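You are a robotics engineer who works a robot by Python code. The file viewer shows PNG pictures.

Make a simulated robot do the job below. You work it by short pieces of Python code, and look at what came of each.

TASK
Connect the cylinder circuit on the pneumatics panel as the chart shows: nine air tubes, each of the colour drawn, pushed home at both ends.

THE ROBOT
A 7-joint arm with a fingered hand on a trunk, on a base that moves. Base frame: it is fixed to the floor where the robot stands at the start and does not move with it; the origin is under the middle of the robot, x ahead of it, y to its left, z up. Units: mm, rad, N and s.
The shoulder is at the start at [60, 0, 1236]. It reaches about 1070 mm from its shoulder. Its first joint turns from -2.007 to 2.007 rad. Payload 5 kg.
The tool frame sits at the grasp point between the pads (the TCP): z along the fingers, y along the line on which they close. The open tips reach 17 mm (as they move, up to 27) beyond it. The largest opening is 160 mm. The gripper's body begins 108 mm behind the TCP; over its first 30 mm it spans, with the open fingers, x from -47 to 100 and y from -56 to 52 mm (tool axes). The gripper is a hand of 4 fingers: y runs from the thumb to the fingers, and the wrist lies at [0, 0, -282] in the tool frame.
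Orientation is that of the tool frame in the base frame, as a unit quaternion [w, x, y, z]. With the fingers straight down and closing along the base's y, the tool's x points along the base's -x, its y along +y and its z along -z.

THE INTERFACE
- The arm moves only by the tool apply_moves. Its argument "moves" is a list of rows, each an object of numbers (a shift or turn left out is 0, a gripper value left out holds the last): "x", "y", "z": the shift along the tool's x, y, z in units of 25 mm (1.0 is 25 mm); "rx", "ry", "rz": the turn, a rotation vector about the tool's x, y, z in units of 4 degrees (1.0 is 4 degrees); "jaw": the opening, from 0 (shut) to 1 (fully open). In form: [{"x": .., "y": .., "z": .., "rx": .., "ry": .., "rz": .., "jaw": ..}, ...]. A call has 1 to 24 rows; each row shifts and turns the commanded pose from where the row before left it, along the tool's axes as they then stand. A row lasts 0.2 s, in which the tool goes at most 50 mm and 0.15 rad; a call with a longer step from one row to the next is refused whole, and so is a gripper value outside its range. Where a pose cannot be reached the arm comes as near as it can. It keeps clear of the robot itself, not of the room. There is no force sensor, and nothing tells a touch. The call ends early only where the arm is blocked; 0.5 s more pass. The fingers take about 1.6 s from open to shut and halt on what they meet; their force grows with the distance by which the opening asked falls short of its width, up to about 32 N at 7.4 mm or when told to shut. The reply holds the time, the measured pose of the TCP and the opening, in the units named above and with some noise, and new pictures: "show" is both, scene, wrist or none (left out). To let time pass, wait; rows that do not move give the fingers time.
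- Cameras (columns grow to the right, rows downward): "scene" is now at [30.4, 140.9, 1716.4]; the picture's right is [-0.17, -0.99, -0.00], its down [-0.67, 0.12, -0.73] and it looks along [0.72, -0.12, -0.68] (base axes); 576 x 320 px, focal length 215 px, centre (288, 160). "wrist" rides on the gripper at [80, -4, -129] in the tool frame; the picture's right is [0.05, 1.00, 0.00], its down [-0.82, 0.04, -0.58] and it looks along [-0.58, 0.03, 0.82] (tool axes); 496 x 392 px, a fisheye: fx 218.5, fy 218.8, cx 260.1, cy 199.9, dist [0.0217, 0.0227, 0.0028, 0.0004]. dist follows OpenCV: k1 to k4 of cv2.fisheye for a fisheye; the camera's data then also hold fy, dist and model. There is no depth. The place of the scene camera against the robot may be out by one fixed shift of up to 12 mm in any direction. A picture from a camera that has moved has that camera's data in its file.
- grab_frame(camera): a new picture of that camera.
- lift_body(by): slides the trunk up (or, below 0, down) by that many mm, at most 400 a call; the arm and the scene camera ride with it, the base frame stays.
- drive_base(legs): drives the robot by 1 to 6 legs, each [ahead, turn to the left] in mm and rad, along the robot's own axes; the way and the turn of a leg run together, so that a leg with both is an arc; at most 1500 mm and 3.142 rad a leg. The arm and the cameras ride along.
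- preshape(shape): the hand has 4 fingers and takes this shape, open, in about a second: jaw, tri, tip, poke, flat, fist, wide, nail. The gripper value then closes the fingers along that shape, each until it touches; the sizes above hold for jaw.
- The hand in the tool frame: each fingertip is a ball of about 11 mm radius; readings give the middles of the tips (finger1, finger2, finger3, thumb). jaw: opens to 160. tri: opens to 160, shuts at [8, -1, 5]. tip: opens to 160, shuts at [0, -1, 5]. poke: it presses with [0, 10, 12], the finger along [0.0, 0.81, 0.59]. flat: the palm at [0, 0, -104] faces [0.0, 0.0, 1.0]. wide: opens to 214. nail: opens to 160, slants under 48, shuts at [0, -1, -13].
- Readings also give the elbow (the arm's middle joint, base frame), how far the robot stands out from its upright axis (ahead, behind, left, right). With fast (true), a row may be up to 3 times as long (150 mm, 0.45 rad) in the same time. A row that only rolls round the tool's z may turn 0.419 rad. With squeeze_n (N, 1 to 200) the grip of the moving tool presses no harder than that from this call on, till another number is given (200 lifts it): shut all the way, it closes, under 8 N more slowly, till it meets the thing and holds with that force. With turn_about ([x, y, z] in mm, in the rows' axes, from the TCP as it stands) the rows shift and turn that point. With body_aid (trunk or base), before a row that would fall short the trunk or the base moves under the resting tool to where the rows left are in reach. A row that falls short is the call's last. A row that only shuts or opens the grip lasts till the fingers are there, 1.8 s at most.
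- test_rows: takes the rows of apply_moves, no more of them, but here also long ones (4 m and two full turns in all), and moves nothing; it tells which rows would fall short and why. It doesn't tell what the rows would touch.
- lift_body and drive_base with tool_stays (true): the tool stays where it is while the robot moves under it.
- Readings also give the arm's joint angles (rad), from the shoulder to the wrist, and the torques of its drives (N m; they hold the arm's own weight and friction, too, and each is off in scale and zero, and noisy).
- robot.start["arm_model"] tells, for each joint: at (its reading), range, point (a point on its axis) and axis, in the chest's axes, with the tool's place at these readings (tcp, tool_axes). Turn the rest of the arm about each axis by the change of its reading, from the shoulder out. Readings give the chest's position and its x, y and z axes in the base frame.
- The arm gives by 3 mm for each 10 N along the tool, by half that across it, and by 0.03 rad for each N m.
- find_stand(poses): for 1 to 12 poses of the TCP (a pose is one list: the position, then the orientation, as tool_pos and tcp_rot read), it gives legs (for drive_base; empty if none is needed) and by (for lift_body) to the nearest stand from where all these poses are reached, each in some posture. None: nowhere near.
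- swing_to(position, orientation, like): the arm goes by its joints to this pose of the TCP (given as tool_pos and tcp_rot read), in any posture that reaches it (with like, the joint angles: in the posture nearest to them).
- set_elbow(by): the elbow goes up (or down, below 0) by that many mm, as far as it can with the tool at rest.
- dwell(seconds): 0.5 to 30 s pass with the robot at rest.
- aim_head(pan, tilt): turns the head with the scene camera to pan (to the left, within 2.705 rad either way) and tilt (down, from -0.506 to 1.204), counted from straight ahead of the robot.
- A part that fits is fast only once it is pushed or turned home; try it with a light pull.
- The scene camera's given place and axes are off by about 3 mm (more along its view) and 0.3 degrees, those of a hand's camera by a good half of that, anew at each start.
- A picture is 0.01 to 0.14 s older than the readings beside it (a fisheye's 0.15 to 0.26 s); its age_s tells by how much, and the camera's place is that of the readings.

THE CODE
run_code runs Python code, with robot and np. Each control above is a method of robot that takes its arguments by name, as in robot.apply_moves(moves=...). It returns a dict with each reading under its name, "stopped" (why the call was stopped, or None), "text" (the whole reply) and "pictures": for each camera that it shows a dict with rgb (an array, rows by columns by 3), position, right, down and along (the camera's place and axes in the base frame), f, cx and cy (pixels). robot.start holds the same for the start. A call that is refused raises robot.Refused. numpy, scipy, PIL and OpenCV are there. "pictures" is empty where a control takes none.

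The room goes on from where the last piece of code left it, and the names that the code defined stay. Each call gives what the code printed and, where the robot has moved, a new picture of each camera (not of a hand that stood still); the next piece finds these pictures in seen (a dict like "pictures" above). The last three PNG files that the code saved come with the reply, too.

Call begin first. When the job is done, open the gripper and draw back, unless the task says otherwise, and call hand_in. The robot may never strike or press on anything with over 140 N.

Request:
begin()

```text
The code runs in /workdir/runs/start0.
time: 0.0
tool_pos: [388.3, -338.0, 937.1]
tcp_rot: [-0.001, -0.001, 1.0, 0.0]
width: 159.8
shape: jaw
fingertips: [[30.4, 89.7, 6.8], [-0.5, 90.7, 6.7], [-29.9, 90.4, 7.6], [-0.1, -92.2, 4.2]]
joint angles: [0.977, 0.579, 0.208, 2.053, -0.382, 0.616, -2.339]
joint torques: [-4.05, -22.22, 2.19, -7.8, 0.4, -0.31, -0.12]
elbow: [203.6, -196.4, 1539.7]
trunk travel left (down, up): [-845.0, 145.0]
robot x, y, heading: [1.6, 4.1, 0.002]
stands out: [455.0, 302.0, 345.0, 446.0]
chest position: [-0.5, -1.3, 1235.7]
chest axes: [[1.0, 0.0, 0.0], [0.0, 1.0, 0.0001], [0.0, -0.0001, 1.0]]
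head pan, tilt: [-0.171, 0.75]
at 0 s; pictures: scene, wrist
```

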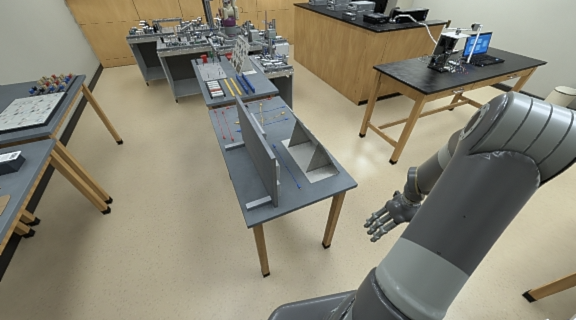

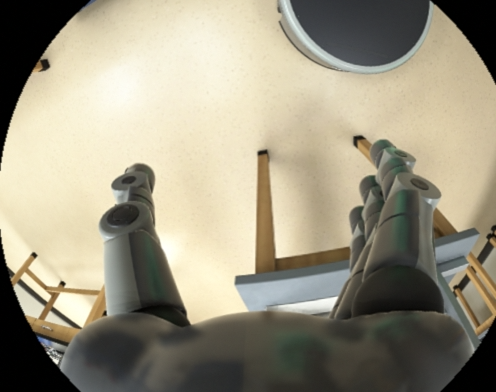

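```python
import json
from PIL import Image
s=robot.start
for k,v in s.items():
    if k not in('pictures',): print(k, v)
p=s['pictures']['scene']
print({k:v for k,v in p.items() if k!='rgb'})
print({k:v for k,v in s['pictures']['wrist'].items() if k!='rgb'})
im=Image.fromarray(p['rgb']); im.crop((170,20,380,280)).resize((840,1040),Image.LANCZOS).save('a.png')
```

```text
stopped None
text time: 0.0
tool_pos: [388.3, -338.0, 937.1]
tcp_rot: [-0.001, -0.001, 1.0, 0.0]
width: 159.8
shape: jaw
fingertips: [[30.4, 89.7, 6.8], [-0.5, 90.7, 6.7], [-29.9, 90.4, 7.6], [-0.1, -92.2, 4.2]]
joint angles: [0.977, 0.579, 0.208, 2.053, -0.382, 0.616, -2.339]
joint torques: [-4.05, -22.22, 2.19, -7.8, 0.4, -0.31, -0.12]
elbow: [203.6, -196.4, 1539.7]
trunk travel left (down, up): [-845.0, 145.0]
robot x, y, heading: [1.6, 4.1, 0.002]
stands out: [455.0, 302.0, 345.0, 446.0]
chest position: [-0.5, -1.3, 1235.7]
chest axes: [[1.0, 0.0, 0.0], [0.0, 1.0, 0.0001], [0.0, -0.0001, 1.0]]
head pan, tilt: [-0.171, 0.75]
time 0.0
tool_pos [388.3, -338.0, 937.1]
tcp_rot [-0.001, -0.001, 1.0, 0.0]
width 159.8
shape jaw
fingertips [[30.4, 89.7, 6.8], [-0.5, 90.7, 6.7], [-29.9, 90.4, 7.6], [-0.1, -92.2, 4.2]]
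joint angles [0.977, 0.579, 0.208, 2.053, -0.382, 0.616, -2.339]
joint torques [-4.05, -22.22, 2.19, -7.8, 0.4, -0.31, -0.12]
elbow [203.6, -196.4, 1539.7]
trunk travel left (down, up) [-845.0, 145.0]
robot x, y, heading [1.6, 4.1, 0.002]
stands out [455.0, 302.0, 345.0, 446.0]
chest position [-0.5, -1.3, 1235.7]
chest axes [[1.0, 0.0, 0.0], [0.0, 1.0, 0.0001], [0.0, -0.0001, 1.0]]
head pan, tilt [-0.171, 0.75]
arm_model {'at': [0.97791, 0.57962, 0.207, 2.05198, -0.38188, 0.61558, -2.33857], 'range': [[-1.95477, 1.95477], [-0.31416, 2.70526], [-2.56563, 2.56563], [0.03491, 2.56563], [-2.86234, 2.86234], [-2.86234, 2.86234], [-3.00197, 3.00197]], 'point': [[60.0, 0.1, -99.9], [60.0, 0.1, 0.1], [95.5, -52.6, 97.2], [203.1, -197.9, 302.6], [277.6, -260.7, 213.6], [388.5, -338.2, -16.9], [388.5, -338.2, -86.9]], 'axis': [[0.0, -0.0001, -1.0], [0.8294, 0.5587, 0.0], [0.3059, -0.4541, 0.8367], [0.7156, 0.6894, 0.1125], [0.4151, -0.2901, -0.8623], [0.6014, 0.623, -0.5002], [0.0001, -0.0001, -1.0]], 'slides': [False, False, False, False, False, False, False], 'tcp': [388.5, -338.3, -298.6], 'tool_axes': [[-1.0, -0.0001, -0.0001], [-0.0001, 1.0, -0.0001], [0.0001, -0.0001, -1.0]]}
{'position': array([  30.4,  140.9, 1716.4]), 'right': array([-1.694e-01, -9.856e-01, -1.000e-04]), 'down': array([-0.6716,  0.1155, -0.7319]), 'along': array([ 0.7213, -0.1239, -0.6814]), 'f': 214.7, 'cx': 288.0, 'cy': 160.0, 'age_s': 0.037}
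{'position': array([ 307. , -340.6, 1066.2]), 'right': array([-5.160e-02,  9.987e-01, -7.000e-04]), 'down': array([0.8158, 0.0426, 0.5769]), 'along': array([ 0.5761,  0.0293, -0.8169]), 'f': 218.5, 'cx': 260.1, 'cy': 199.9, 'fy': 218.8, 'dist': array([0.0217, 0.0227, 0.0028, 0.0004]), 'model': 'fisheye', 'age_s': 0.213}
at 0 s; pictures: a.png
```

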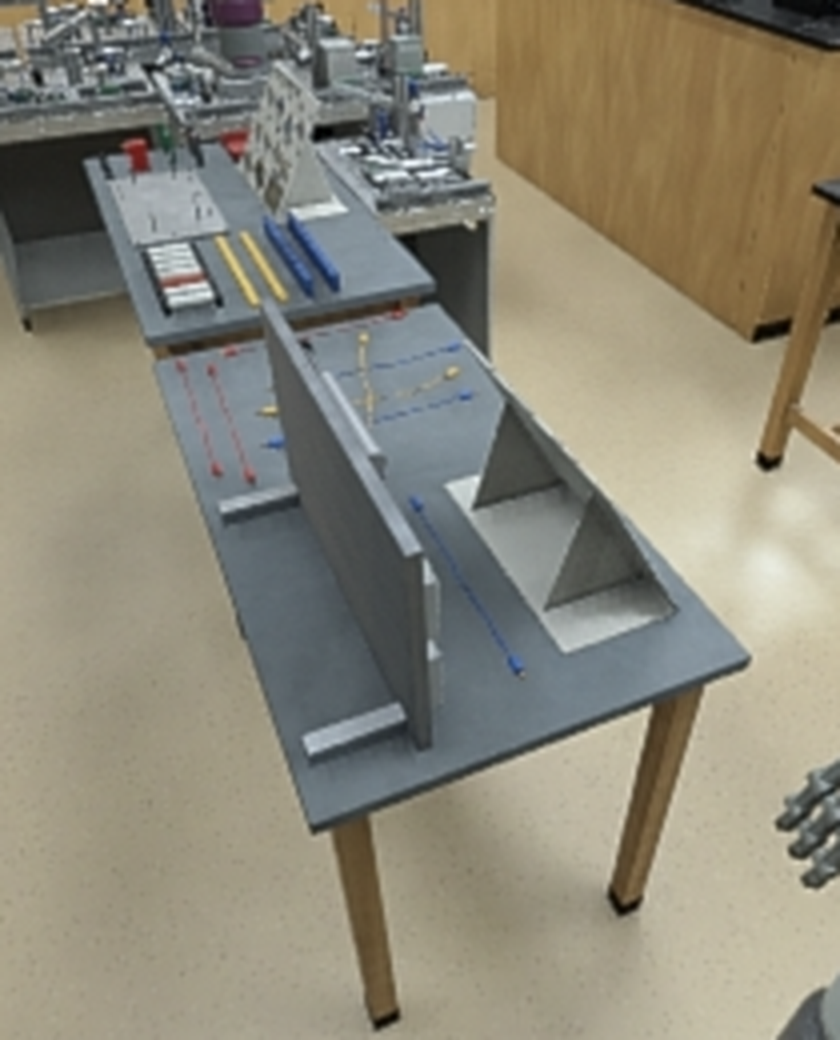

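```python
import cv2
from scipy.spatial.transform import Rotation as Ro
np.set_printoptions(precision=3,suppress=True,linewidth=150)
def ray(p,u,v):
    if p.get('model')=='fisheye':
        x=(u-p['cx'])/p['f']; y=(v-p['cy'])/p['fy']
        rd=np.hypot(x,y); th=rd; k=p['dist']
        for i in range(20):
            t2=th*th
            th=th-(th*(1+k[0]*t2+k[1]*t2**2+k[2]*t2**3+k[3]*t2**4)-rd)/(1+3*k[0]*t2+5*k[1]*t2**2+7*k[2]*t2**3+9*k[3]*t2**4)
        sc=np.sin(th)/max(rd,1e-9)
        d=p['right']*x*sc+p['down']*y*sc+p['along']*np.cos(th)
    else:
        d=p['right']*(u-p['cx'])/p['f']+p['down']*(v-p['cy'])/p['f']+p['along']
    return np.array(p['position'],float), d/np.linalg.norm(d)
def onz(p,u,v,z):
    o,d=ray(p,u,v); return o+d*(z-o[2])/d[2]
def proj(p,X):
    X=np.atleast_2d(np.array(X,float))-p['position']
    x=X@p['right']; y=X@p['down']; z=X@p['along']
    if p.get('model')=='fisheye':
        r=np.hypot(x,y); th=np.arctan2(r,z); k=p['dist']; t2=th*th
        rd=th*(1+k[0]*t2+k[1]*t2**2+k[2]*t2**3+k[3]*t2**4)
        return np.stack([p['cx']+p['f']*rd*x/np.maximum(r,1e-9),p['cy']+p['fy']*rd*y/np.maximum(r,1e-9)],1).squeeze()
    return np.stack([p['cx']+p['f']*x/z,p['cy']+p['f']*y/z],1).squeeze()
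def crop(p,box,sc,name):
    im=Image.fromarray(p['rgb']).crop(box); im=im.resize((int(im.width*sc),int(im.height*sc)),Image.LANCZOS); im.save(name); return im
p0=p
print('feet',onz(p,170+383/4,20+1022/4,0),onz(p,170+625/4,20+908/4,0))
for z in (700,750,800,850):
    print(z,[onz(p,170+a/4,20+b/4,z) for a,b in [(312,825),(750,655),(437,305),(157,362)]])
pics=[]
for pan in (-1.3,-2.4,1.0):
    r=robot.aim_head(pan=pan,tilt=0.6); pics.append(r['pictures']['scene'])
Image.fromarray(np.vstack([q['rgb'] for q in pics])).save('a.png')
```

```text
feet [633.165 205.358   0.   ] [ 765.712 -302.571    0.   ]
700 [array([641.686, 247.74 , 700.   ]), array([ 819.864, -432.588,  700.   ]), array([2062.034, -117.599,  700.   ]), array([1890.767,  559.221,  700.   ])]
750 [array([611.615, 242.484, 750.   ]), array([ 781.028, -404.376,  750.   ]), array([1962.091, -104.882,  750.   ]), array([1799.249,  538.643,  750.   ])]
800 [array([581.543, 237.228, 800.   ]), array([ 742.192, -376.165,  800.   ]), array([1862.149,  -92.166,  800.   ]), array([1707.732,  518.064,  800.   ])]
850 [array([551.472, 231.972, 850.   ]), array([ 703.355, -347.953,  850.   ]), array([1762.206,  -79.449,  850.   ]), array([1616.214,  497.486,  850.   ])]
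at 7 s; pictures: scene, wrist, a.png
```

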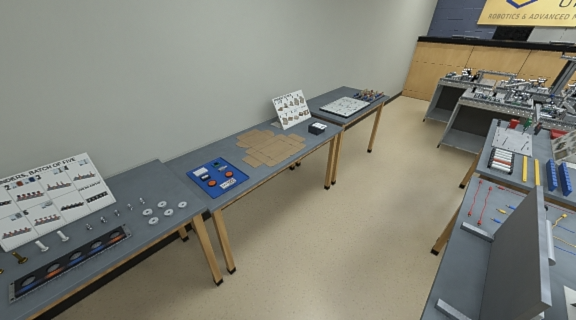

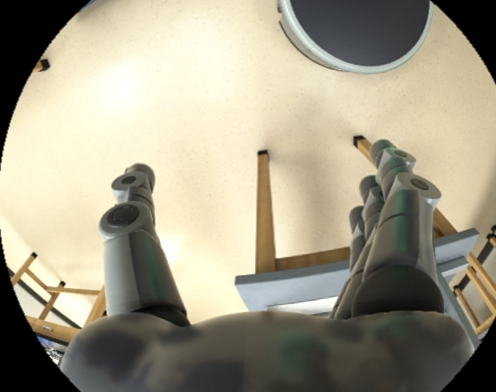

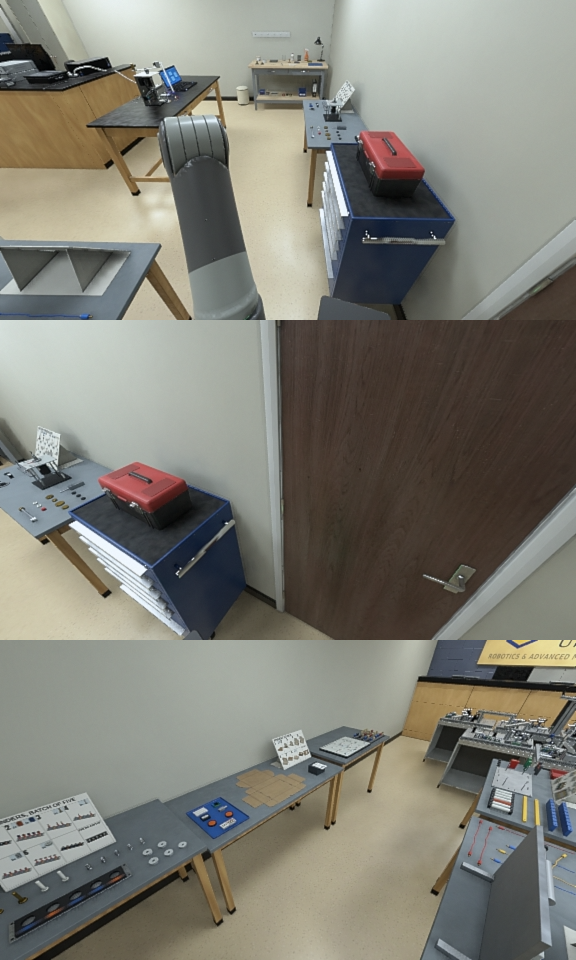

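```python
print('black table',onz(p0,361,137,0),onz(p0,393,163,0),onz(p0,527,298,0), onz(p0,358,105,0))
q=pics[0]
print('black',onz(q,135,194,0),'cart',onz(q,330,290,0),onz(q,400,318,0),onz(q,310,207,0))
print('cart top',[onz(q,a,b,900) for a,b in[(345,217),(455,218),(331,145)]])
print('black top',[onz(q,a,b,900) for a,b in[(87,125),(222,77)]])
r=robot.aim_head(pan=-0.7,tilt=0.75)
```

```text
black table [ 2124.277 -1200.807     0.   ] [ 1591.443 -1358.672     0.   ] [  180.967 -1567.853    -0.   ] [ 2942.772 -1509.089     0.   ]
black [ 2165.68  -1221.003     0.   ] cart [-128.185 -778.976    0.   ] [-612.277 -726.763    0.   ] [  176.123 -1568.418     0.   ]
cart top [array([-111.559, -701.936,  900.   ]), array([-631.781, -841.079,  900.   ]), array([   32.214, -1387.862,   900.   ])]
black top [array([ 2180.424, -1153.602,   900.   ]), array([ 1911.334, -3043.749,   900.   ])]
at 9 s; pictures: scene, wrist
```

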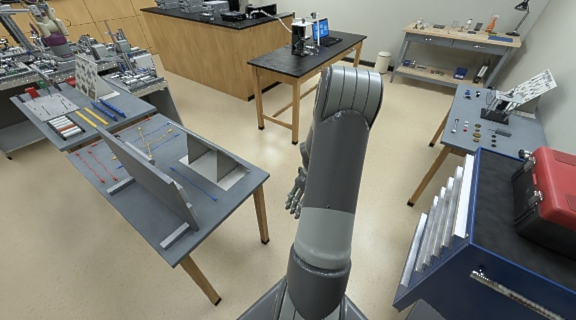

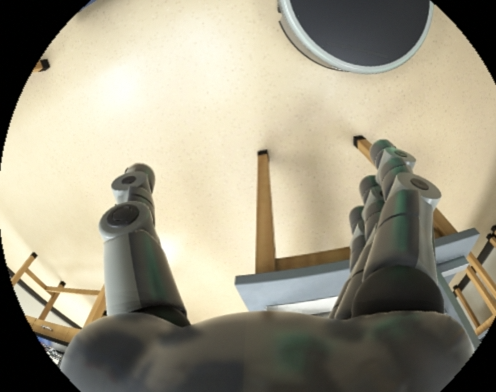

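```python
def q2R(q): return Ro.from_quat([q[1],q[2],q[3],q[0]]).as_matrix()
def R2q(R):
    x,y,z,w=Ro.from_matrix(R).as_quat(); return [float(w),float(x),float(y),float(z)]
S={}
def upd(r):
    S['r']=r; S['p']=np.array(r['tool_pos'],float); S['R']=q2R(r['tcp_rot'])
    if r.get('stopped'): print('STOPPED:',r['stopped'])
    return r
def rows_to(p0,R0,p1,R1,step=40,rstep=0.12,jaw=None):
    rv=Ro.from_matrix(R0.T@R1).as_rotvec()
    n=max(1,int(np.ceil(max(np.linalg.norm(p1-p0)/step,np.linalg.norm(rv)/rstep))))
    rows=[];R=R0.copy()
    for i in range(n):
        d=R.T@((p1-p0)/n)/25; a=rv/n/np.radians(4)
        row=dict(x=float(d[0]),y=float(d[1]),z=float(d[2]),rx=float(a[0]),ry=float(a[1]),rz=float(a[2]))
        if jaw is not None: row['jaw']=jaw
        rows.append(row); R=R@Ro.from_rotvec(rv/n).as_matrix()
    return rows
def run_rows(rows,**kw):
    for i in range(0,len(rows),24):
        r=upd(robot.apply_moves(moves=rows[i:i+24],**kw))
        if r.get('stopped'): break
    return r
def go(p=None,R=None,step=40,rstep=0.12,jaw=None,**kw):
    p=S['p'] if p is None else np.array(p,float); R=S['R'] if R is None else R
    r=run_rows(rows_to(S['p'],S['R'],p,R,step,rstep,jaw),**kw)
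    e=S['p']-p; er=Ro.from_matrix(R.T@S['R']).magnitude()
    if np.linalg.norm(e)>3 or er>0.03: print('go err',e,round(er,3))
    return r
def st():
    r=S['r']
    for k in ['time','tool_pos','tcp_rot','width','joint angles','elbow','robot x, y, heading','stands out','trunk travel left (down, up)']: print(k,r[k],end=' | ')
    print()
upd(r)
r=go([340,-120,1080]); st(); print(r['text'])
a=robot.aim_head(pan=1.5,tilt=1.2)['pictures']['scene']
b=robot.aim_head(pan=-1.0,tilt=1.0)['pictures']['scene']
Image.fromarray(np.vstack([a['rgb'],b['rgb']])).save('a.png')
```

```text
time 10.7 | tool_pos [340.4, -120.8, 1080.9] | tcp_rot [0.001, 0.001, 1.0, -0.003] | width 159.8 | joint angles [0.817, -0.087, 0.401, 2.477, -0.182, 0.864, -2.246] | elbow [75.2, 8.2, 1622.3] | robot x, y, heading [1.6, 4.1, 0.002] | stands out [406.0, 302.0, 345.0, 345.0] | trunk travel left (down, up) [-845.0, 145.0] | 
time: 10.7
tool_pos: [340.4, -120.8, 1080.9]
tcp_rot: [0.001, 0.001, 1.0, -0.003]
width: 159.8
shape: jaw
fingertips: [[29.5, 89.9, 6.1], [-0.2, 89.9, 6.2], [-29.9, 90.2, 5.9], [-0.1, -92.2, 4.2]]
joint angles: [0.817, -0.087, 0.401, 2.477, -0.182, 0.864, -2.246]
joint torques: [-5.22, -8.37, -0.17, -9.6, 0.39, -0.33, -0.08]
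elbow: [75.2, 8.2, 1622.3]
joints allow a turn about the tool's z of: [5.585, -0.698]
trunk travel left (down, up): [-845.0, 145.0]
robot x, y, heading: [1.6, 4.1, 0.002]
stands out: [406.0, 302.0, 345.0, 345.0]
chest position: [-0.1, -1.6, 1235.6]
chest axes: [[1.0, 0.0, -0.0004], [0.0, 1.0, 0.0003], [0.0004, -0.0003, 1.0]]
head pan, tilt: [-0.702, 0.75]
at 16 s; pictures: scene, wrist, a.png
```

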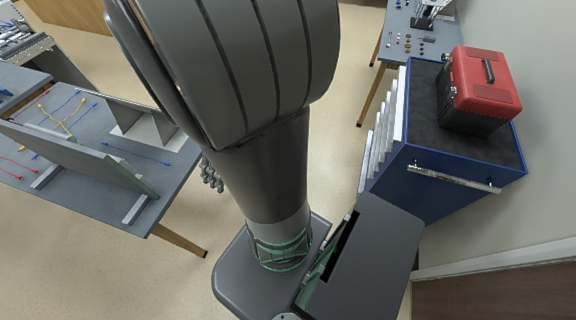

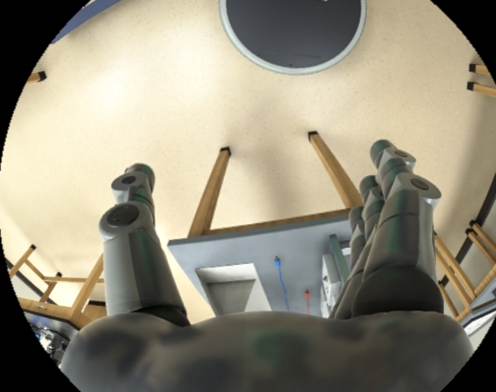

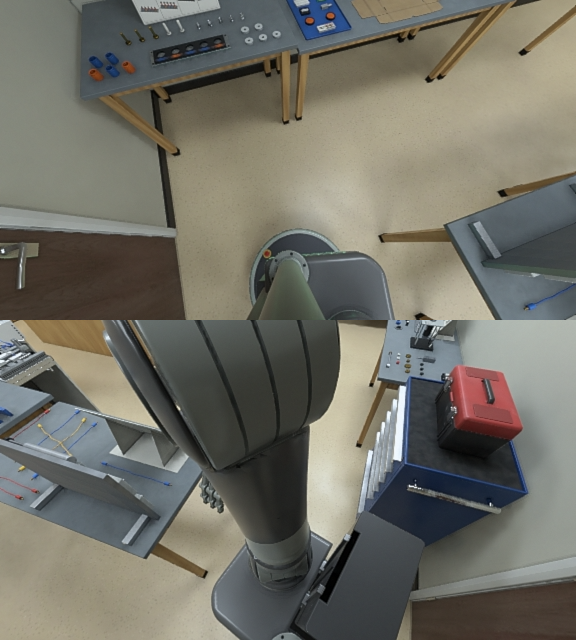

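```python
robot.aim_head(pan=0.3,tilt=0.9)
r=upd(robot.drive_base(legs=[[0,-1.03],[550,0]])); st()
a=robot.aim_head(pan=1.2,tilt=1.1)['pictures']['scene']
Image.fromarray(a['rgb']).save('a.png')
```

```text
time 23.3 | tool_pos [358.0, -826.3, 1080.0] | tcp_rot [-0.002, 0.492, 0.871, 0.001] | width 159.8 | joint angles [0.817, -0.082, 0.4, 2.471, -0.183, 0.869, -2.25] | elbow [326.8, -533.5, 1621.3] | robot x, y, heading [282.4, -473.9, -1.026] | stands out [409.0, 302.0, 345.0, 345.0] | trunk travel left (down, up) [-845.0, 145.0] |
at 25 s; pictures: scene, wrist, a.png
```

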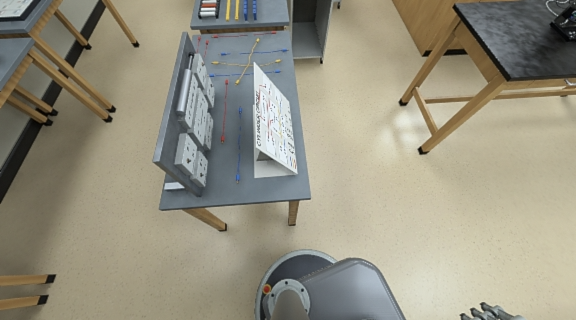

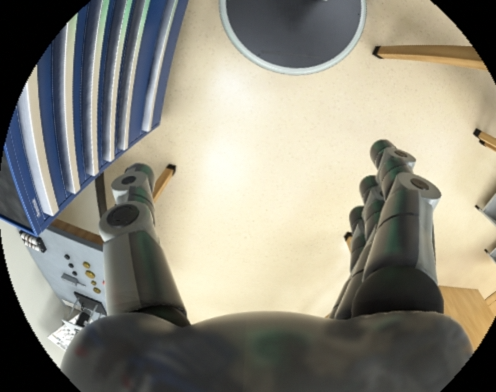

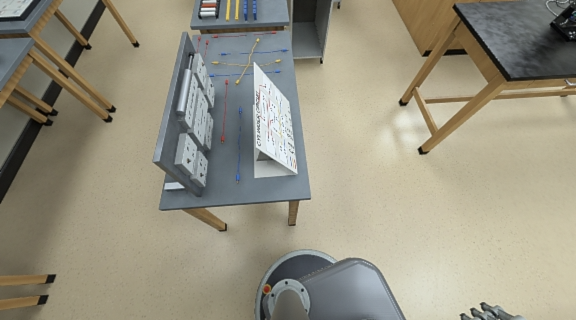

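```python
pa=a
def tri(obs):
    A=np.zeros((3,3));b=np.zeros(3)
    for p,u,v in obs:
        o,d=ray(p,u,v); M=np.eye(3)-np.outer(d,d); A+=M; b+=M@o
    X=np.linalg.solve(A,b)
    return X,[np.round(proj(p,X)-[u,v],1).tolist() for p,u,v in obs]
print(tri([(p0,170+750/4,20+655/4),(pa,311,197)]), tri([(p0,170+312/4,20+825/4),(pa,159.5,208)]))
print(onz(pa,422,153,0),onz(pa,403,104,0),onz(pa,507,81,900))
r=upd(robot.drive_base(legs=[[590,0],[0,1.27],[600,0]])); st()
a=robot.aim_head(pan=1.3,tilt=0.9)['pictures']['scene']
```

```text
(array([ 742.398, -376.311,  799.738]), [[0.0, -0.0], [-0.0, -0.0]]) (array([585.626, 239.158, 797.467]), [[-0.4, -0.4], [0.3, 0.6]])
[ 1577.009 -1351.927     0.   ] [ 2132.189 -1222.878    -0.   ] [ 1482.822 -1274.882   900.   ]
time 34.7 | tool_pos [1538.4, -872.1, 1079.2] | tcp_rot [0.0, -0.12, 0.993, 0.0] | width 159.8 | joint angles [0.815, -0.082, 0.4, 2.473, -0.182, 0.867, -2.25] | elbow [1247.7, -812.0, 1623.1] | robot x, y, heading [1176.4, -836.3, 0.24] | stands out [407.0, 302.0, 345.0, 345.0] | trunk travel left (down, up) [-845.0, 145.0] |
at 36 s; pictures: scene, wrist
```

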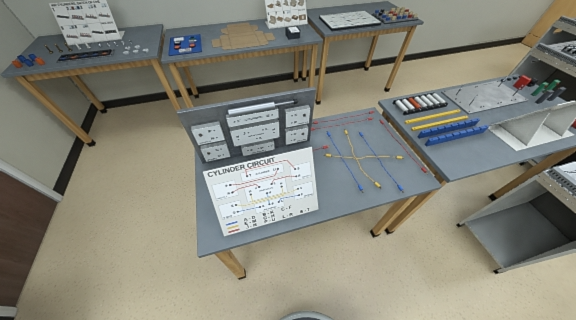

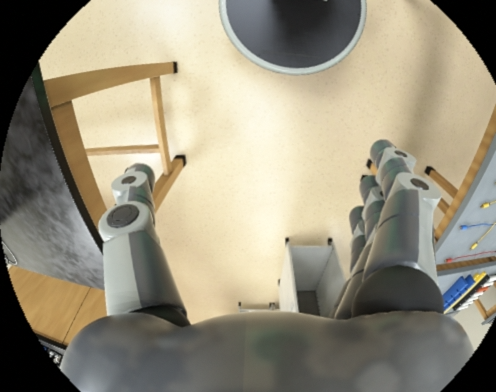

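```python
pb=a
print([onz(pb,*uv,800) for uv in [(196.5,255),(442,185),(375,107)]])
r=upd(robot.drive_base(legs=[[0,1.575]])); st()
a=robot.aim_head(pan=-0.15,tilt=0.85)['pictures']['scene']
crop(a,(150,60,450,280),4,'a.png')
```

```text
[array([ 729.509, -370.583,  800.   ]), array([1858.599,  -82.481,  800.   ]), array([1701.579,  528.867,  800.   ])]
time 39.9 | tool_pos [1208.9, -476.2, 1080.6] | tcp_rot [0.0, 0.789, -0.614, -0.001] | width 159.8 | joint angles [0.815, -0.082, 0.4, 2.473, -0.182, 0.866, -2.248] | elbow [1154.5, -761.2, 1625.0] | robot x, y, heading [1176.7, -834.7, 1.822] | stands out [407.0, 302.0, 345.0, 345.0] | trunk travel left (down, up) [-845.0, 145.0] |
at 42 s; pictures: scene, wrist, a.png
```

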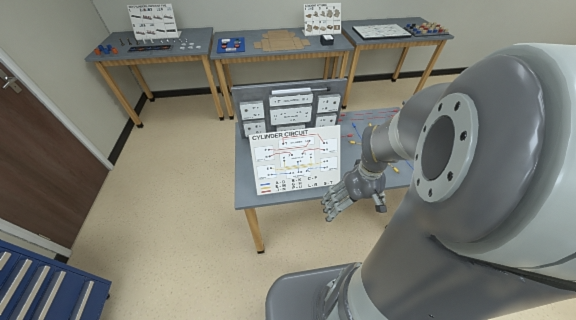

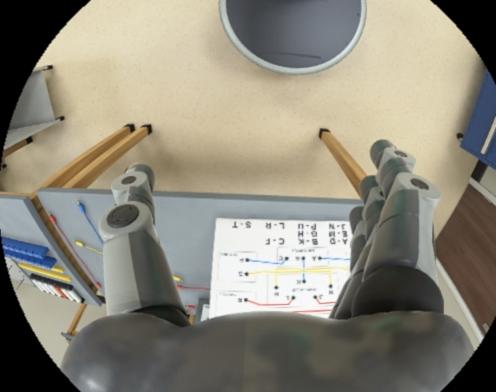

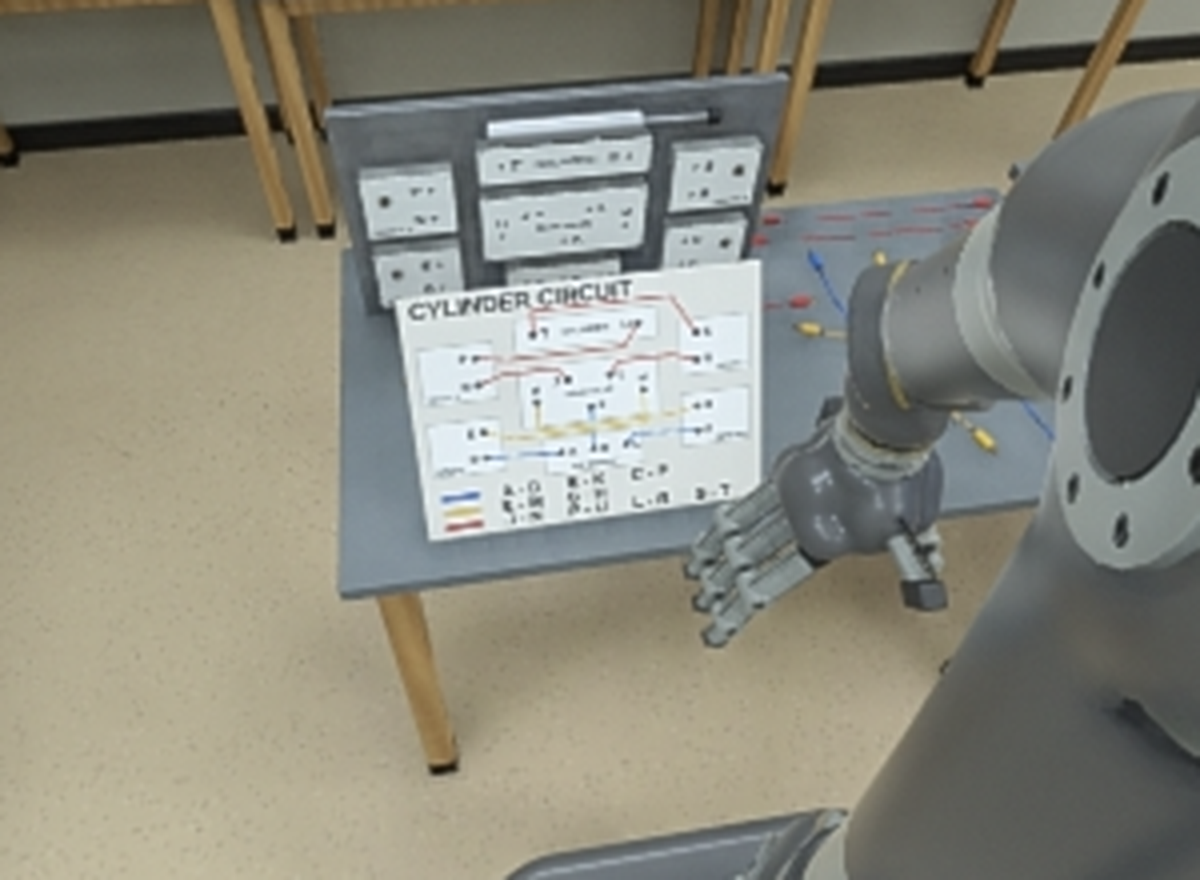

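```python
pc=a
ang=np.radians(14.3)
O=np.array([735.,-373.,800.]); RT=Ro.from_euler('z',ang).as_matrix()
def W(t): return O+RT@np.array(t,float)
def T(w): return RT.T@(np.array(w,float)-O)
def uvc(a,b): return (150+a/4-0.5+0.125,60+b/4-0.5+0.125)
print('panel TL',[ (T(X),e) for X,e in [tri([(pc,*uvc(326,112)),(p0,170+415/4,20+553/4)])]])
print('chart bottom',T(onz(pc,*uvc(430,541),800)),T(onz(pc,*uvc(760,497),800)))
print('chart TL',[ (T(X),e) for X,e in [tri([(pc,*uvc(394,299)),(pa,255,147)])]])
print('robot',T([1176.7,-834.7,0]),'tool',T(S['p']))
def Rtool(pitch,yaw=0,roll=0):
    # table frame: z of tool points +Y (to the panel) pitched down by pitch; x up; yaw about vertical; roll about tool z
    R0=np.array([[0,1,0],[0,0,1],[1,0,0]],float)  # cols: x=up,y=+X,z=+Y
    return RT@Ro.from_euler('z',yaw,degrees=True).as_matrix()@Ro.from_euler('x',-pitch,degrees=True).as_matrix()@R0@Ro.from_euler('z',roll,degrees=True).as_matrix()
print(RT.T@Rtool(90), RT.T@S['R'])
```

```text
panel TL [(array([ 39.515, 468.904, 343.8  ]), [[-0.1, 0.2], [-0.2, -0.2]])]
chart bottom [107.317  51.738   0.   ] [528.766  53.348   0.   ]
chart TL [(array([106.739, 194.214, 272.869]), [[0.3, -0.3], [0.3, 0.5]])]
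robot [ 313.975 -556.494 -800.   ] tool [ 433.726 -217.055  280.6  ]
[[ 0.  1.  0.]
 [ 1.  0.  0.]
 [ 0.  0. -1.]] [[-0.001 -1.    -0.001]
 [-1.     0.001  0.002]
 [-0.002  0.001 -1.   ]]
at 42 s; pictures: none, as the robot has not moved
```

```python
def wpic():
    return robot.grab_frame(camera='wrist')['pictures']['wrist']
def spic():
    return robot.grab_frame(camera='scene')['pictures']['scene']
def show(p,name='a.png',box=None,sc=2.5,rot=True):
    im=Image.fromarray(p['rgb'])
    if box: im=im.crop(box)
    im=im.resize((int(im.width*sc),int(im.height*sc)),Image.LANCZOS)
    if rot: im=im.rotate(180)
    im.save(name)
go(W([318,-60,270]),Rtool(62,0,180)); st()
go(W([318,-40,235]),Rtool(58,0,180)); st()
import time
c1=wpic(); show(c1)
```

```text
time 43.6 | tool_pos [1059.9, -353.4, 1069.7] | tcp_rot [-0.149, 0.765, -0.597, -0.191] | width 159.8 | joint angles [0.552, 0.035, 0.545, 2.513, -0.157, 0.129, -1.492] | elbow [1158.4, -726.4, 1622.0] | robot x, y, heading [1176.7, -834.7, 1.82] | stands out [542.0, 302.0, 345.0, 345.0] | trunk travel left (down, up) [-845.0, 145.0] | 
go err [-0.327  3.015 -1.   ] 0.009
time 45.3 | tool_pos [1052.7, -330.2, 1034.0] | tcp_rot [-0.168, 0.762, -0.587, -0.216] | width 159.8 | joint angles [-0.209, 0.173, -0.227, 2.52, -0.386, -0.126, -1.124] | elbow [1124.5, -676.5, 1610.2] | robot x, y, heading [1176.7, -834.7, 1.82] | stands out [563.0, 302.0, 345.0, 345.0] | trunk travel left (down, up) [-845.0, 145.0] |
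at 45 s; pictures: scene, wrist, a.png
```

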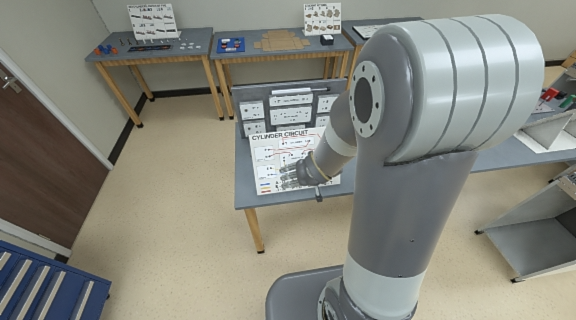

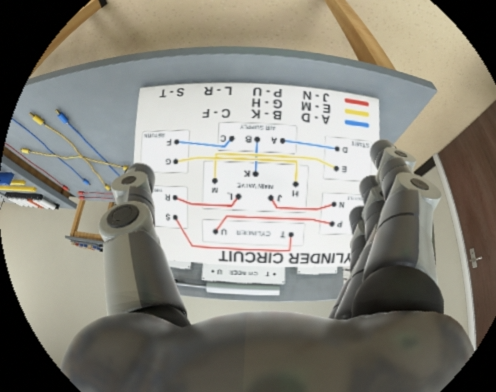

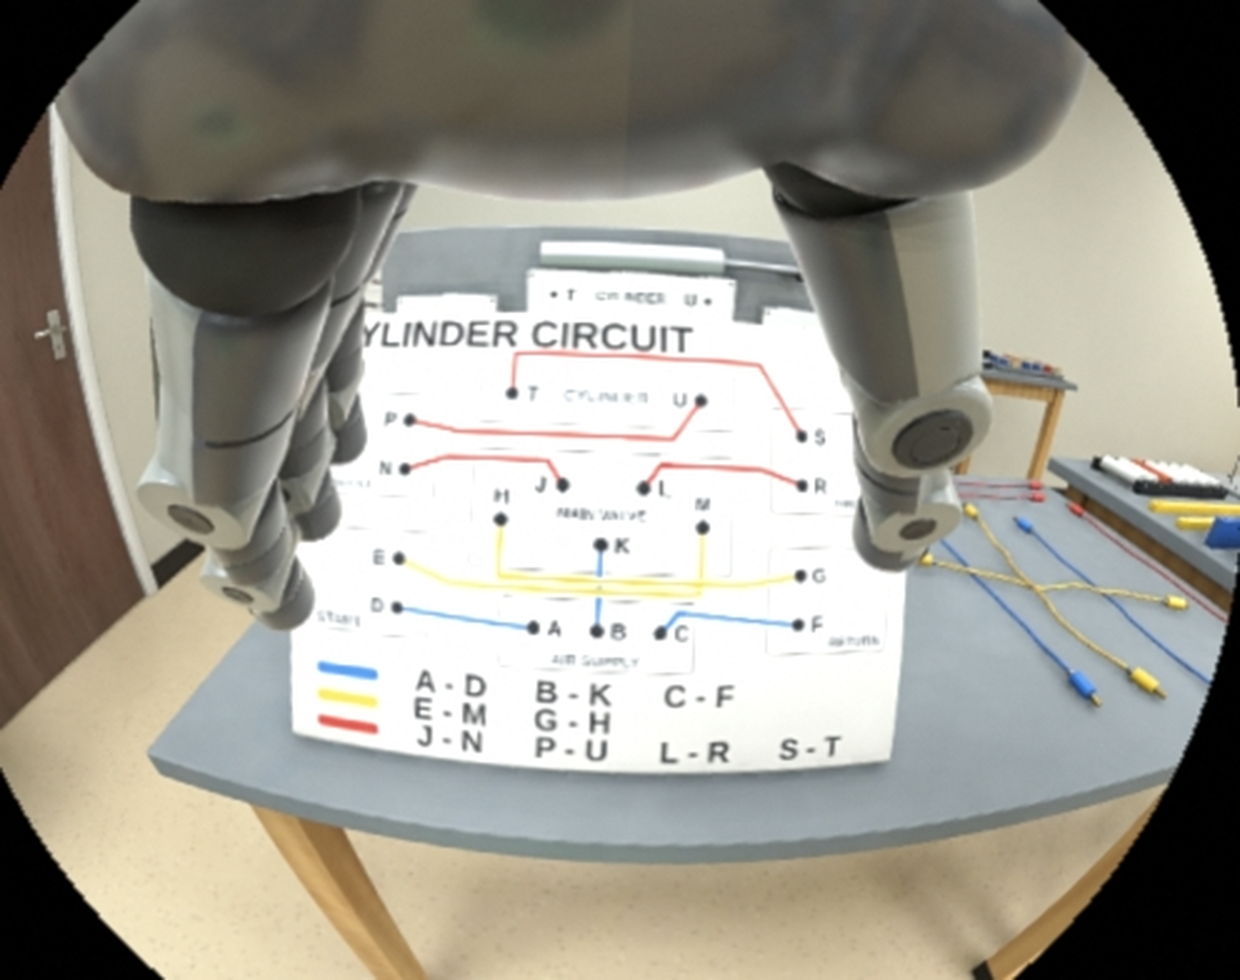

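```python
go(W([330,-40,400]),Rtool(65,0,180))
r=upd(robot.drive_base(legs=[[120,0]])); st()
go(W([330,250,380]),Rtool(75,0,180)); st()
c2=wpic(); show(c2)
```

```text
go err [-2.755 -1.549  0.1  ] 0.007
time 50.2 | tool_pos [1034.7, -216.2, 1200.9] | tcp_rot [-0.133, 0.768, -0.602, -0.172] | width 159.8 | joint angles [0.845, -0.213, 0.723, 2.267, 0.138, 0.719, -2.08] | elbow [1080.8, -690.4, 1621.1] | robot x, y, heading [1150.8, -719.6, 1.818] | stands out [562.0, 302.0, 345.0, 345.0] | trunk travel left (down, up) [-845.0, 145.0] | 
time 51.8 | tool_pos [994.0, -48.6, 1179.9] | tcp_rot [-0.081, 0.783, -0.609, -0.103] | width 159.8 | joint angles [0.579, 0.48, 0.74, 1.609, -0.712, 1.093, -1.597] | elbow [1175.1, -461.4, 1566.3] | robot x, y, heading [1150.9, -719.9, 1.818] | stands out [734.0, 302.0, 345.0, 345.0] | trunk travel left (down, up) [-845.0, 145.0] |
at 52 s; pictures: scene, wrist, a.png
```

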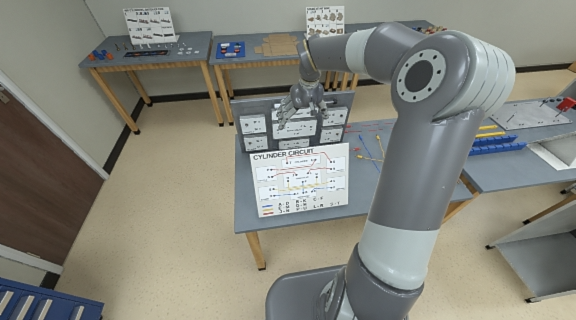

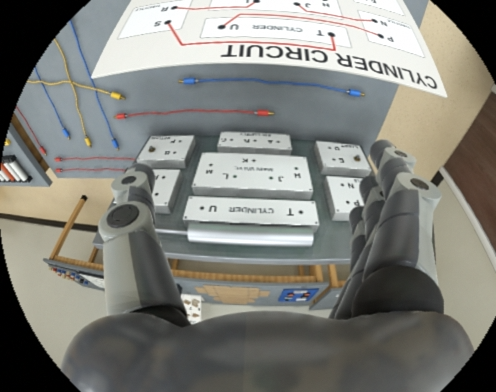

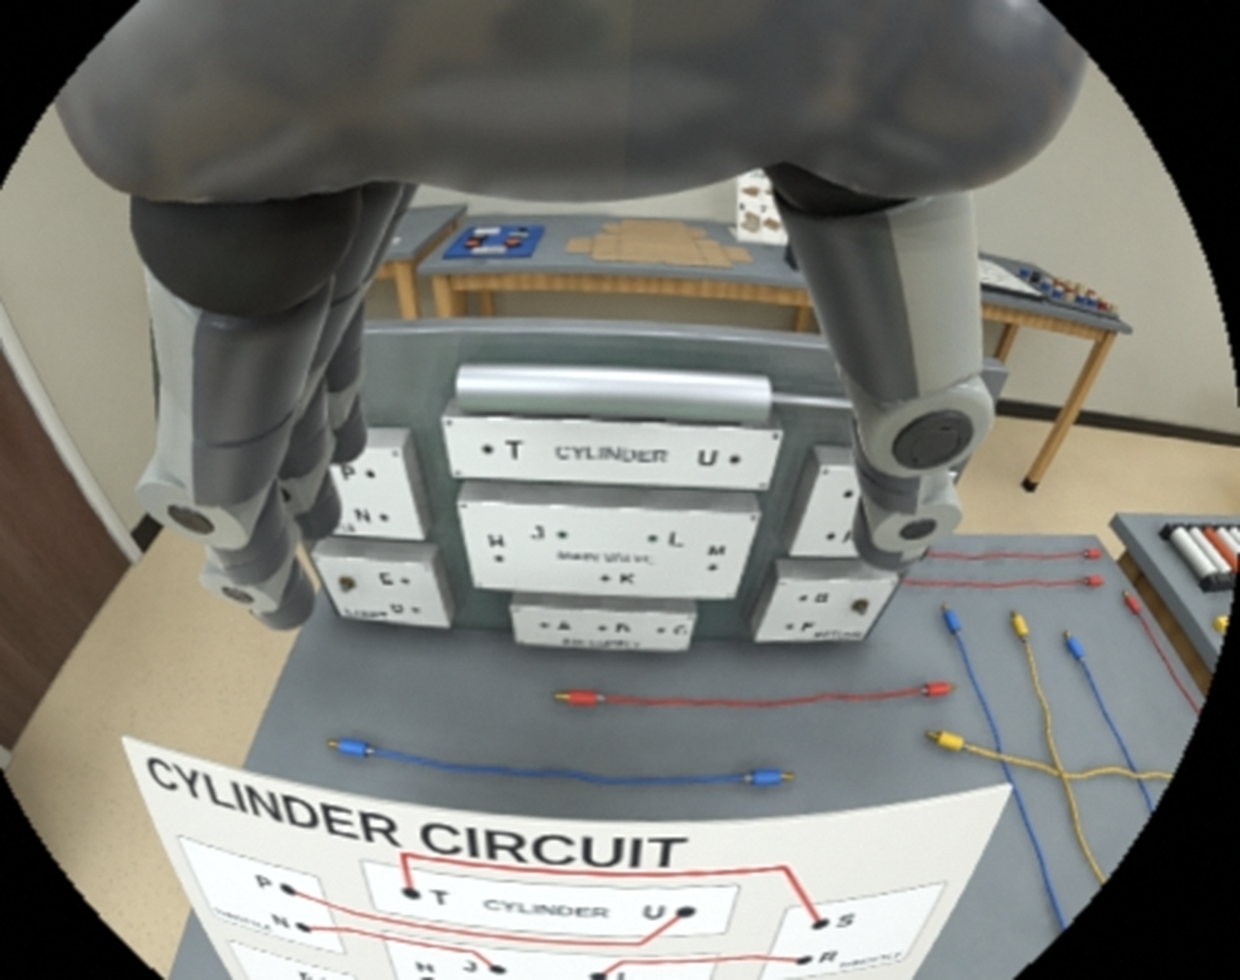

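```python
def wp(wait=0.3):
    time.sleep(wait); return wpic()
views={'c2':c2}
for nm,t,pit in [('L',[200,260,370],78),('R',[470,260,370],78),('RR',[700,300,330],85)]:
    go(W(t),Rtool(pit,0,180)); views[nm]=wp(); show(views[nm],nm+'.png',sc=2.2)
st()
```

```text
go err [ 0.082 -1.734 -3.6  ] 0.005
go err [ 0.089 -0.804  3.1  ] 0.008
time 56.7 | tool_pos [1339.3, 89.8, 1133.1] | tcp_rot [-0.028, 0.789, -0.613, -0.038] | width 159.8 | joint angles [0.635, 1.134, 0.461, 0.45, -0.949, 1.833, -2.592] | elbow [1254.7, -319.5, 1367.7] | robot x, y, heading [1150.9, -719.8, 1.818] | stands out [781.0, 302.0, 345.0, 492.0] | trunk travel left (down, up) [-845.0, 145.0] |
at 57 s; pictures: scene, wrist, L.png, R.png, RR.png
```

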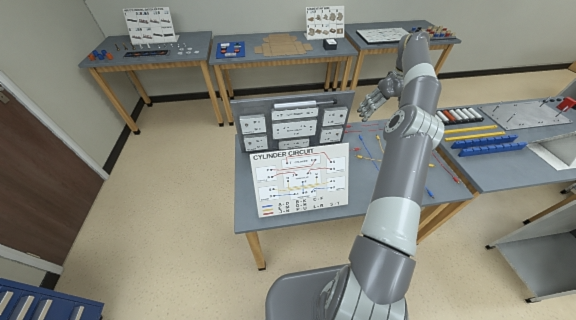

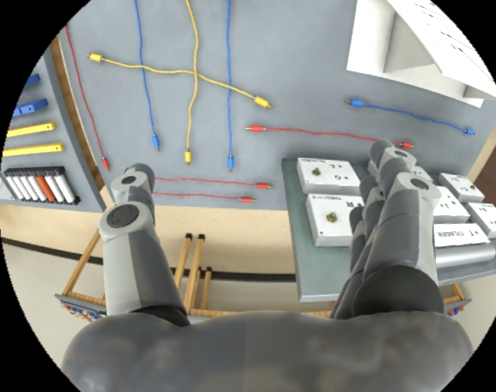

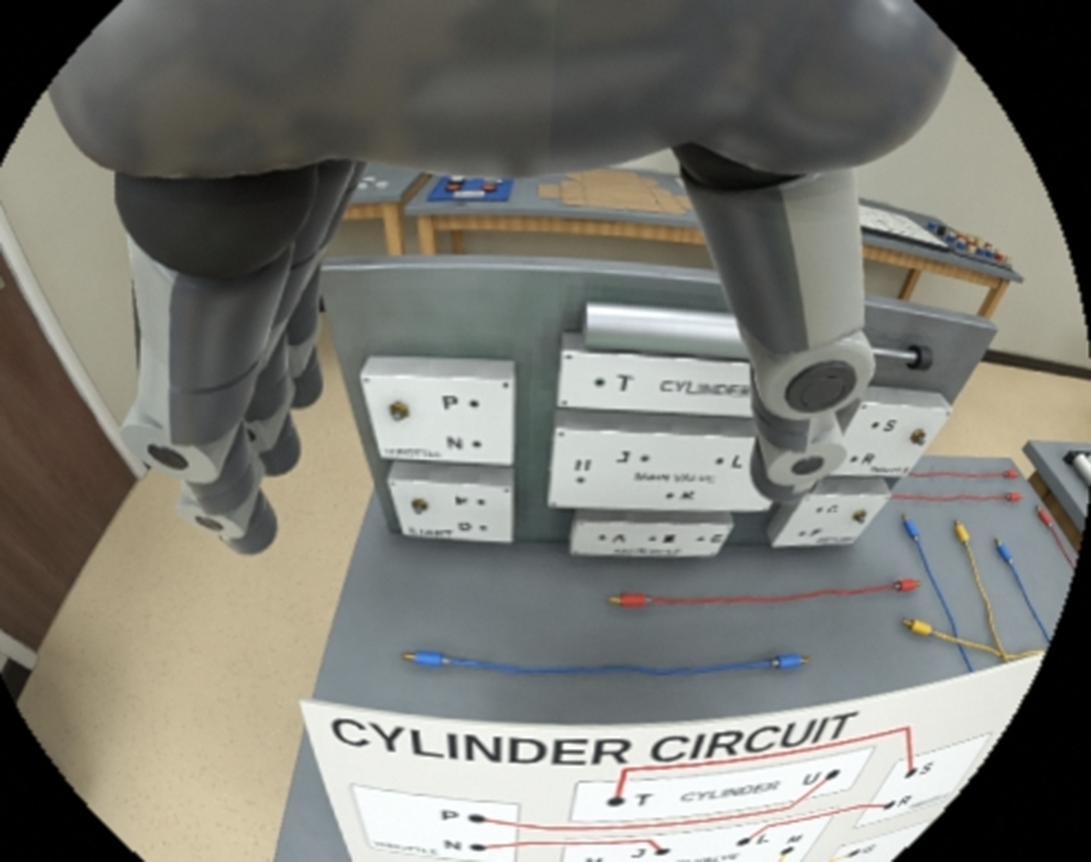

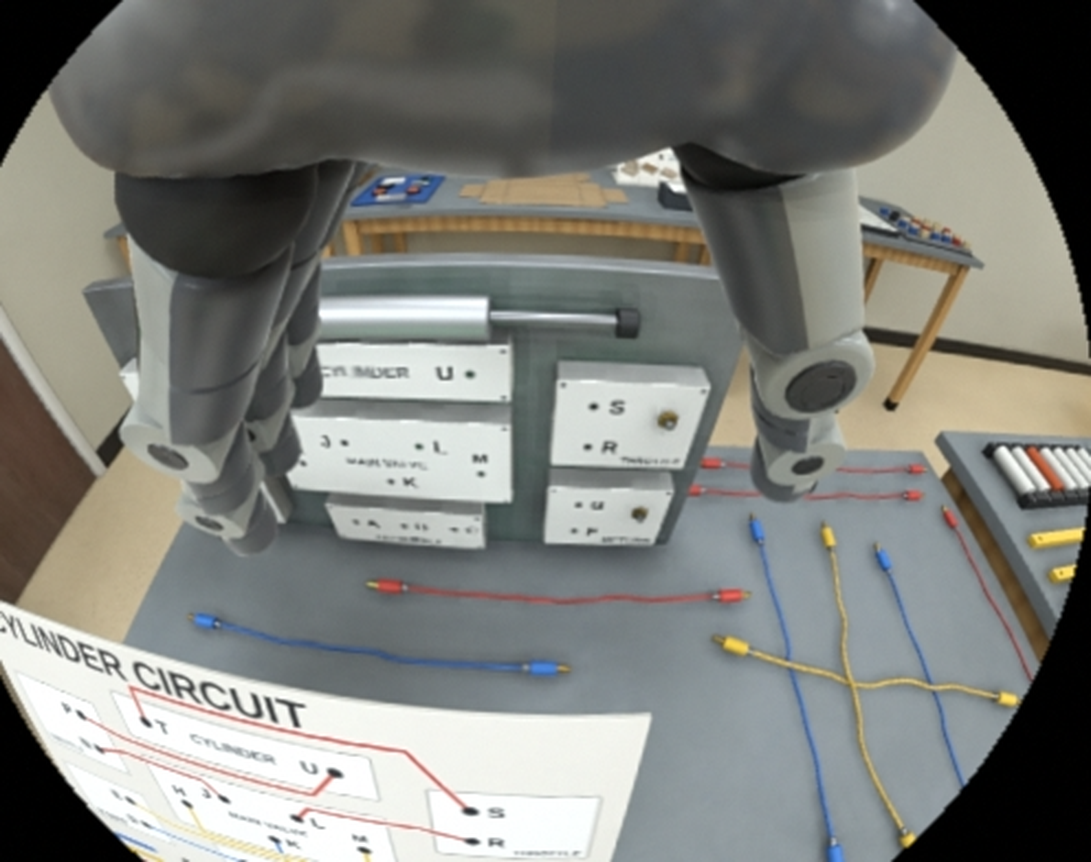

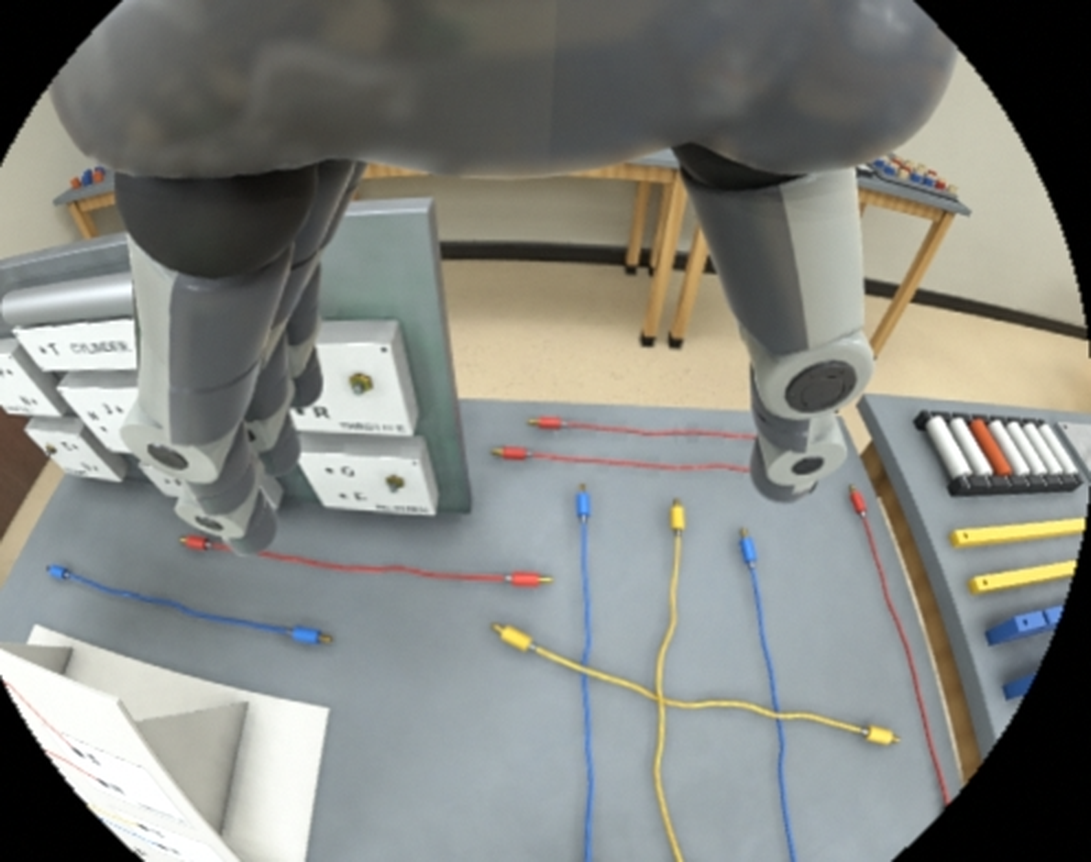

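```python
from PIL import ImageDraw
def unrot(a,b,sc,w=496,h=392): return (w-(a+0.5)/sc-0.5, h-(b+0.5)/sc-0.5)
def blob(p,u,v,r=4,it=3):
    g=p['rgb'].astype(float).mean(2)
    for _ in range(it):
        ui,vi=int(round(u)),int(round(v)); P=g[vi-r:vi+r+1,ui-r:ui+r+1]
        yy,xx=np.mgrid[vi-r:vi+r+1,ui-r:ui+r+1]
        bg=np.percentile(P,70); w=np.clip(bg-P-0.25*(bg-P.min()),0,None)*(np.hypot(xx-u,yy-v)<=r)
        u,v=(w*xx).sum()/w.sum(),(w*yy).sum()/w.sum()
    return u,v
cl={'c2':(2.5,dict(T=(487,449),U=(735,459),H=(499,558),J=(562,534),L=(653,538),M=(712,567),K=(605,578),A=(544,625),B=(602,628),C=(660,630),P=(370,474),N=(384,517),E=(405,581),D=(415,610),S=(848,494),R=(831,536),G=(803,598),F=(789,627))),
 'L':(2.2,dict(T=(599,382),H=(580,480),J=(644,458),L=(719,461),K=(670,495),A=(602,537),B=(653,539),C=(700,539),P=(473,404),N=(477,444),E=(481,502),D=(483,528),S=(875,425),R=(853,459),G=(819,510),F=(803,533))),
 'R':(2.2,dict(U=(470,374),J=(344,442),L=(419,446),M=(481,473),K=(390,481),A=(356,522),B=(403,526),C=(454,529),S=(593,406),R=(587,447),G=(579,505),F=(574,531)))}
obs={}
for vn,(sc,d) in cl.items():
    for k,(a_,b_) in d.items():
        obs.setdefault(k,[]).append((views[vn],*blob(views[vn],*unrot(a_,b_,sc),r=3)))
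ports={}
for k in sorted(obs):
    X,e=tri(obs[k]); ports[k]=T(X); print(k,np.round(ports[k],1),e)
def ortho(p,xr,yr,plane='z',h=0,sc=1.0,grid=50,name=None):
    xs=np.arange(xr[0],xr[1],1/sc); ys=np.arange(yr[1],yr[0],-1/sc)
    XX,YY=np.meshgrid(xs,ys)
    P=np.stack([XX,YY,np.full_like(XX,h)] if plane=='z' else [XX,np.full_like(XX,h),YY],-1).reshape(-1,3)
    uv=proj(p,P@RT.T+O).reshape(*XX.shape,2).astype(np.float32)
    im=Image.fromarray(cv2.remap(p['rgb'],uv[...,0],uv[...,1],cv2.INTER_CUBIC))
    if grid:
        d=ImageDraw.Draw(im)
        for x in range(int(np.ceil(xr[0]/grid))*grid,int(xr[1]),grid):
            u=(x-xr[0])*sc; d.text((u+2,2),str(x),fill=(255,0,255))
            for y in range(int(np.ceil(yr[0]/grid))*grid,int(yr[1]),grid):
                v=(yr[1]-y)*sc; d.line([u-2,v,u+2,v],fill=(255,0,255)); d.line([u,v-2,u,v+2],fill=(255,0,255))
        for y in range(int(np.ceil(yr[0]/grid))*grid,int(yr[1]),grid):
            d.text((2,(yr[1]-y)*sc),str(y),fill=(255,0,255))
    if name: im.save(name)
    return im
ortho(views['RR'],(0,1200),(0,660),h=6,name='a.png'); ortho(views['R'],(0,1200),(0,660),h=6,name='b.png')
```

```text
A [282.8 440.5  50.5] [[0.3, -0.1], [-0.1, -0.1], [-0.2, 0.3]]
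B [338.4 441.1  49.5] [[0.2, -0.2], [-0.1, -0.0], [-0.1, 0.2]]
C [394.2 441.   49.9] [[0.4, -0.2], [-0.2, 0.0], [-0.2, 0.2]]
D [155.3 442.6  56.2] [[0.0, -0.0], [0.0, 0.0]]
E [155.  442.7 100.7] [[0.0, 0.0], [0.0, -0.0]]
F [521.3 440.8  58. ] [[0.2, -0.1], [-0.1, 0.0], [-0.1, 0.1]]
G [521.4 440.9 103.1] [[0.3, -0.1], [-0.1, -0.0], [-0.1, 0.2]]
H [248.9 443.  141.2] [[0.0, 0.0], [0.0, -0.0]]
J [302.8 441.3 175.4] [[0.3, -0.1], [-0.1, -0.1], [-0.2, 0.2]]
K [338.4 440.9 124.8] [[0.3, -0.1], [-0.1, -0.1], [-0.1, 0.2]]
L [374.1 441.2 175.7] [[0.3, -0.1], [-0.1, -0.1], [-0.2, 0.2]]
M [428.  439.  145.7] [[-0.0, -0.1], [0.0, 0.1]]
N [154.8 442.7 182.3] [[0.0, 0.1], [0.0, -0.1]]
P [154.7 442.6 228.6] [[0.0, 0.1], [0.0, -0.1]]
R [521.4 440.8 184.3] [[0.3, -0.0], [-0.1, -0.0], [-0.1, 0.1]]
S [521.4 441.1 229.9] [[0.3, -0.0], [-0.1, -0.1], [-0.2, 0.1]]
T [251.7 443.  255.8] [[0.0, 0.0], [0.0, -0.0]]
U [424.9 439.2 258.6] [[-0.0, -0.1], [0.0, 0.1]]
at 57 s; pictures: a.png, b.png
```

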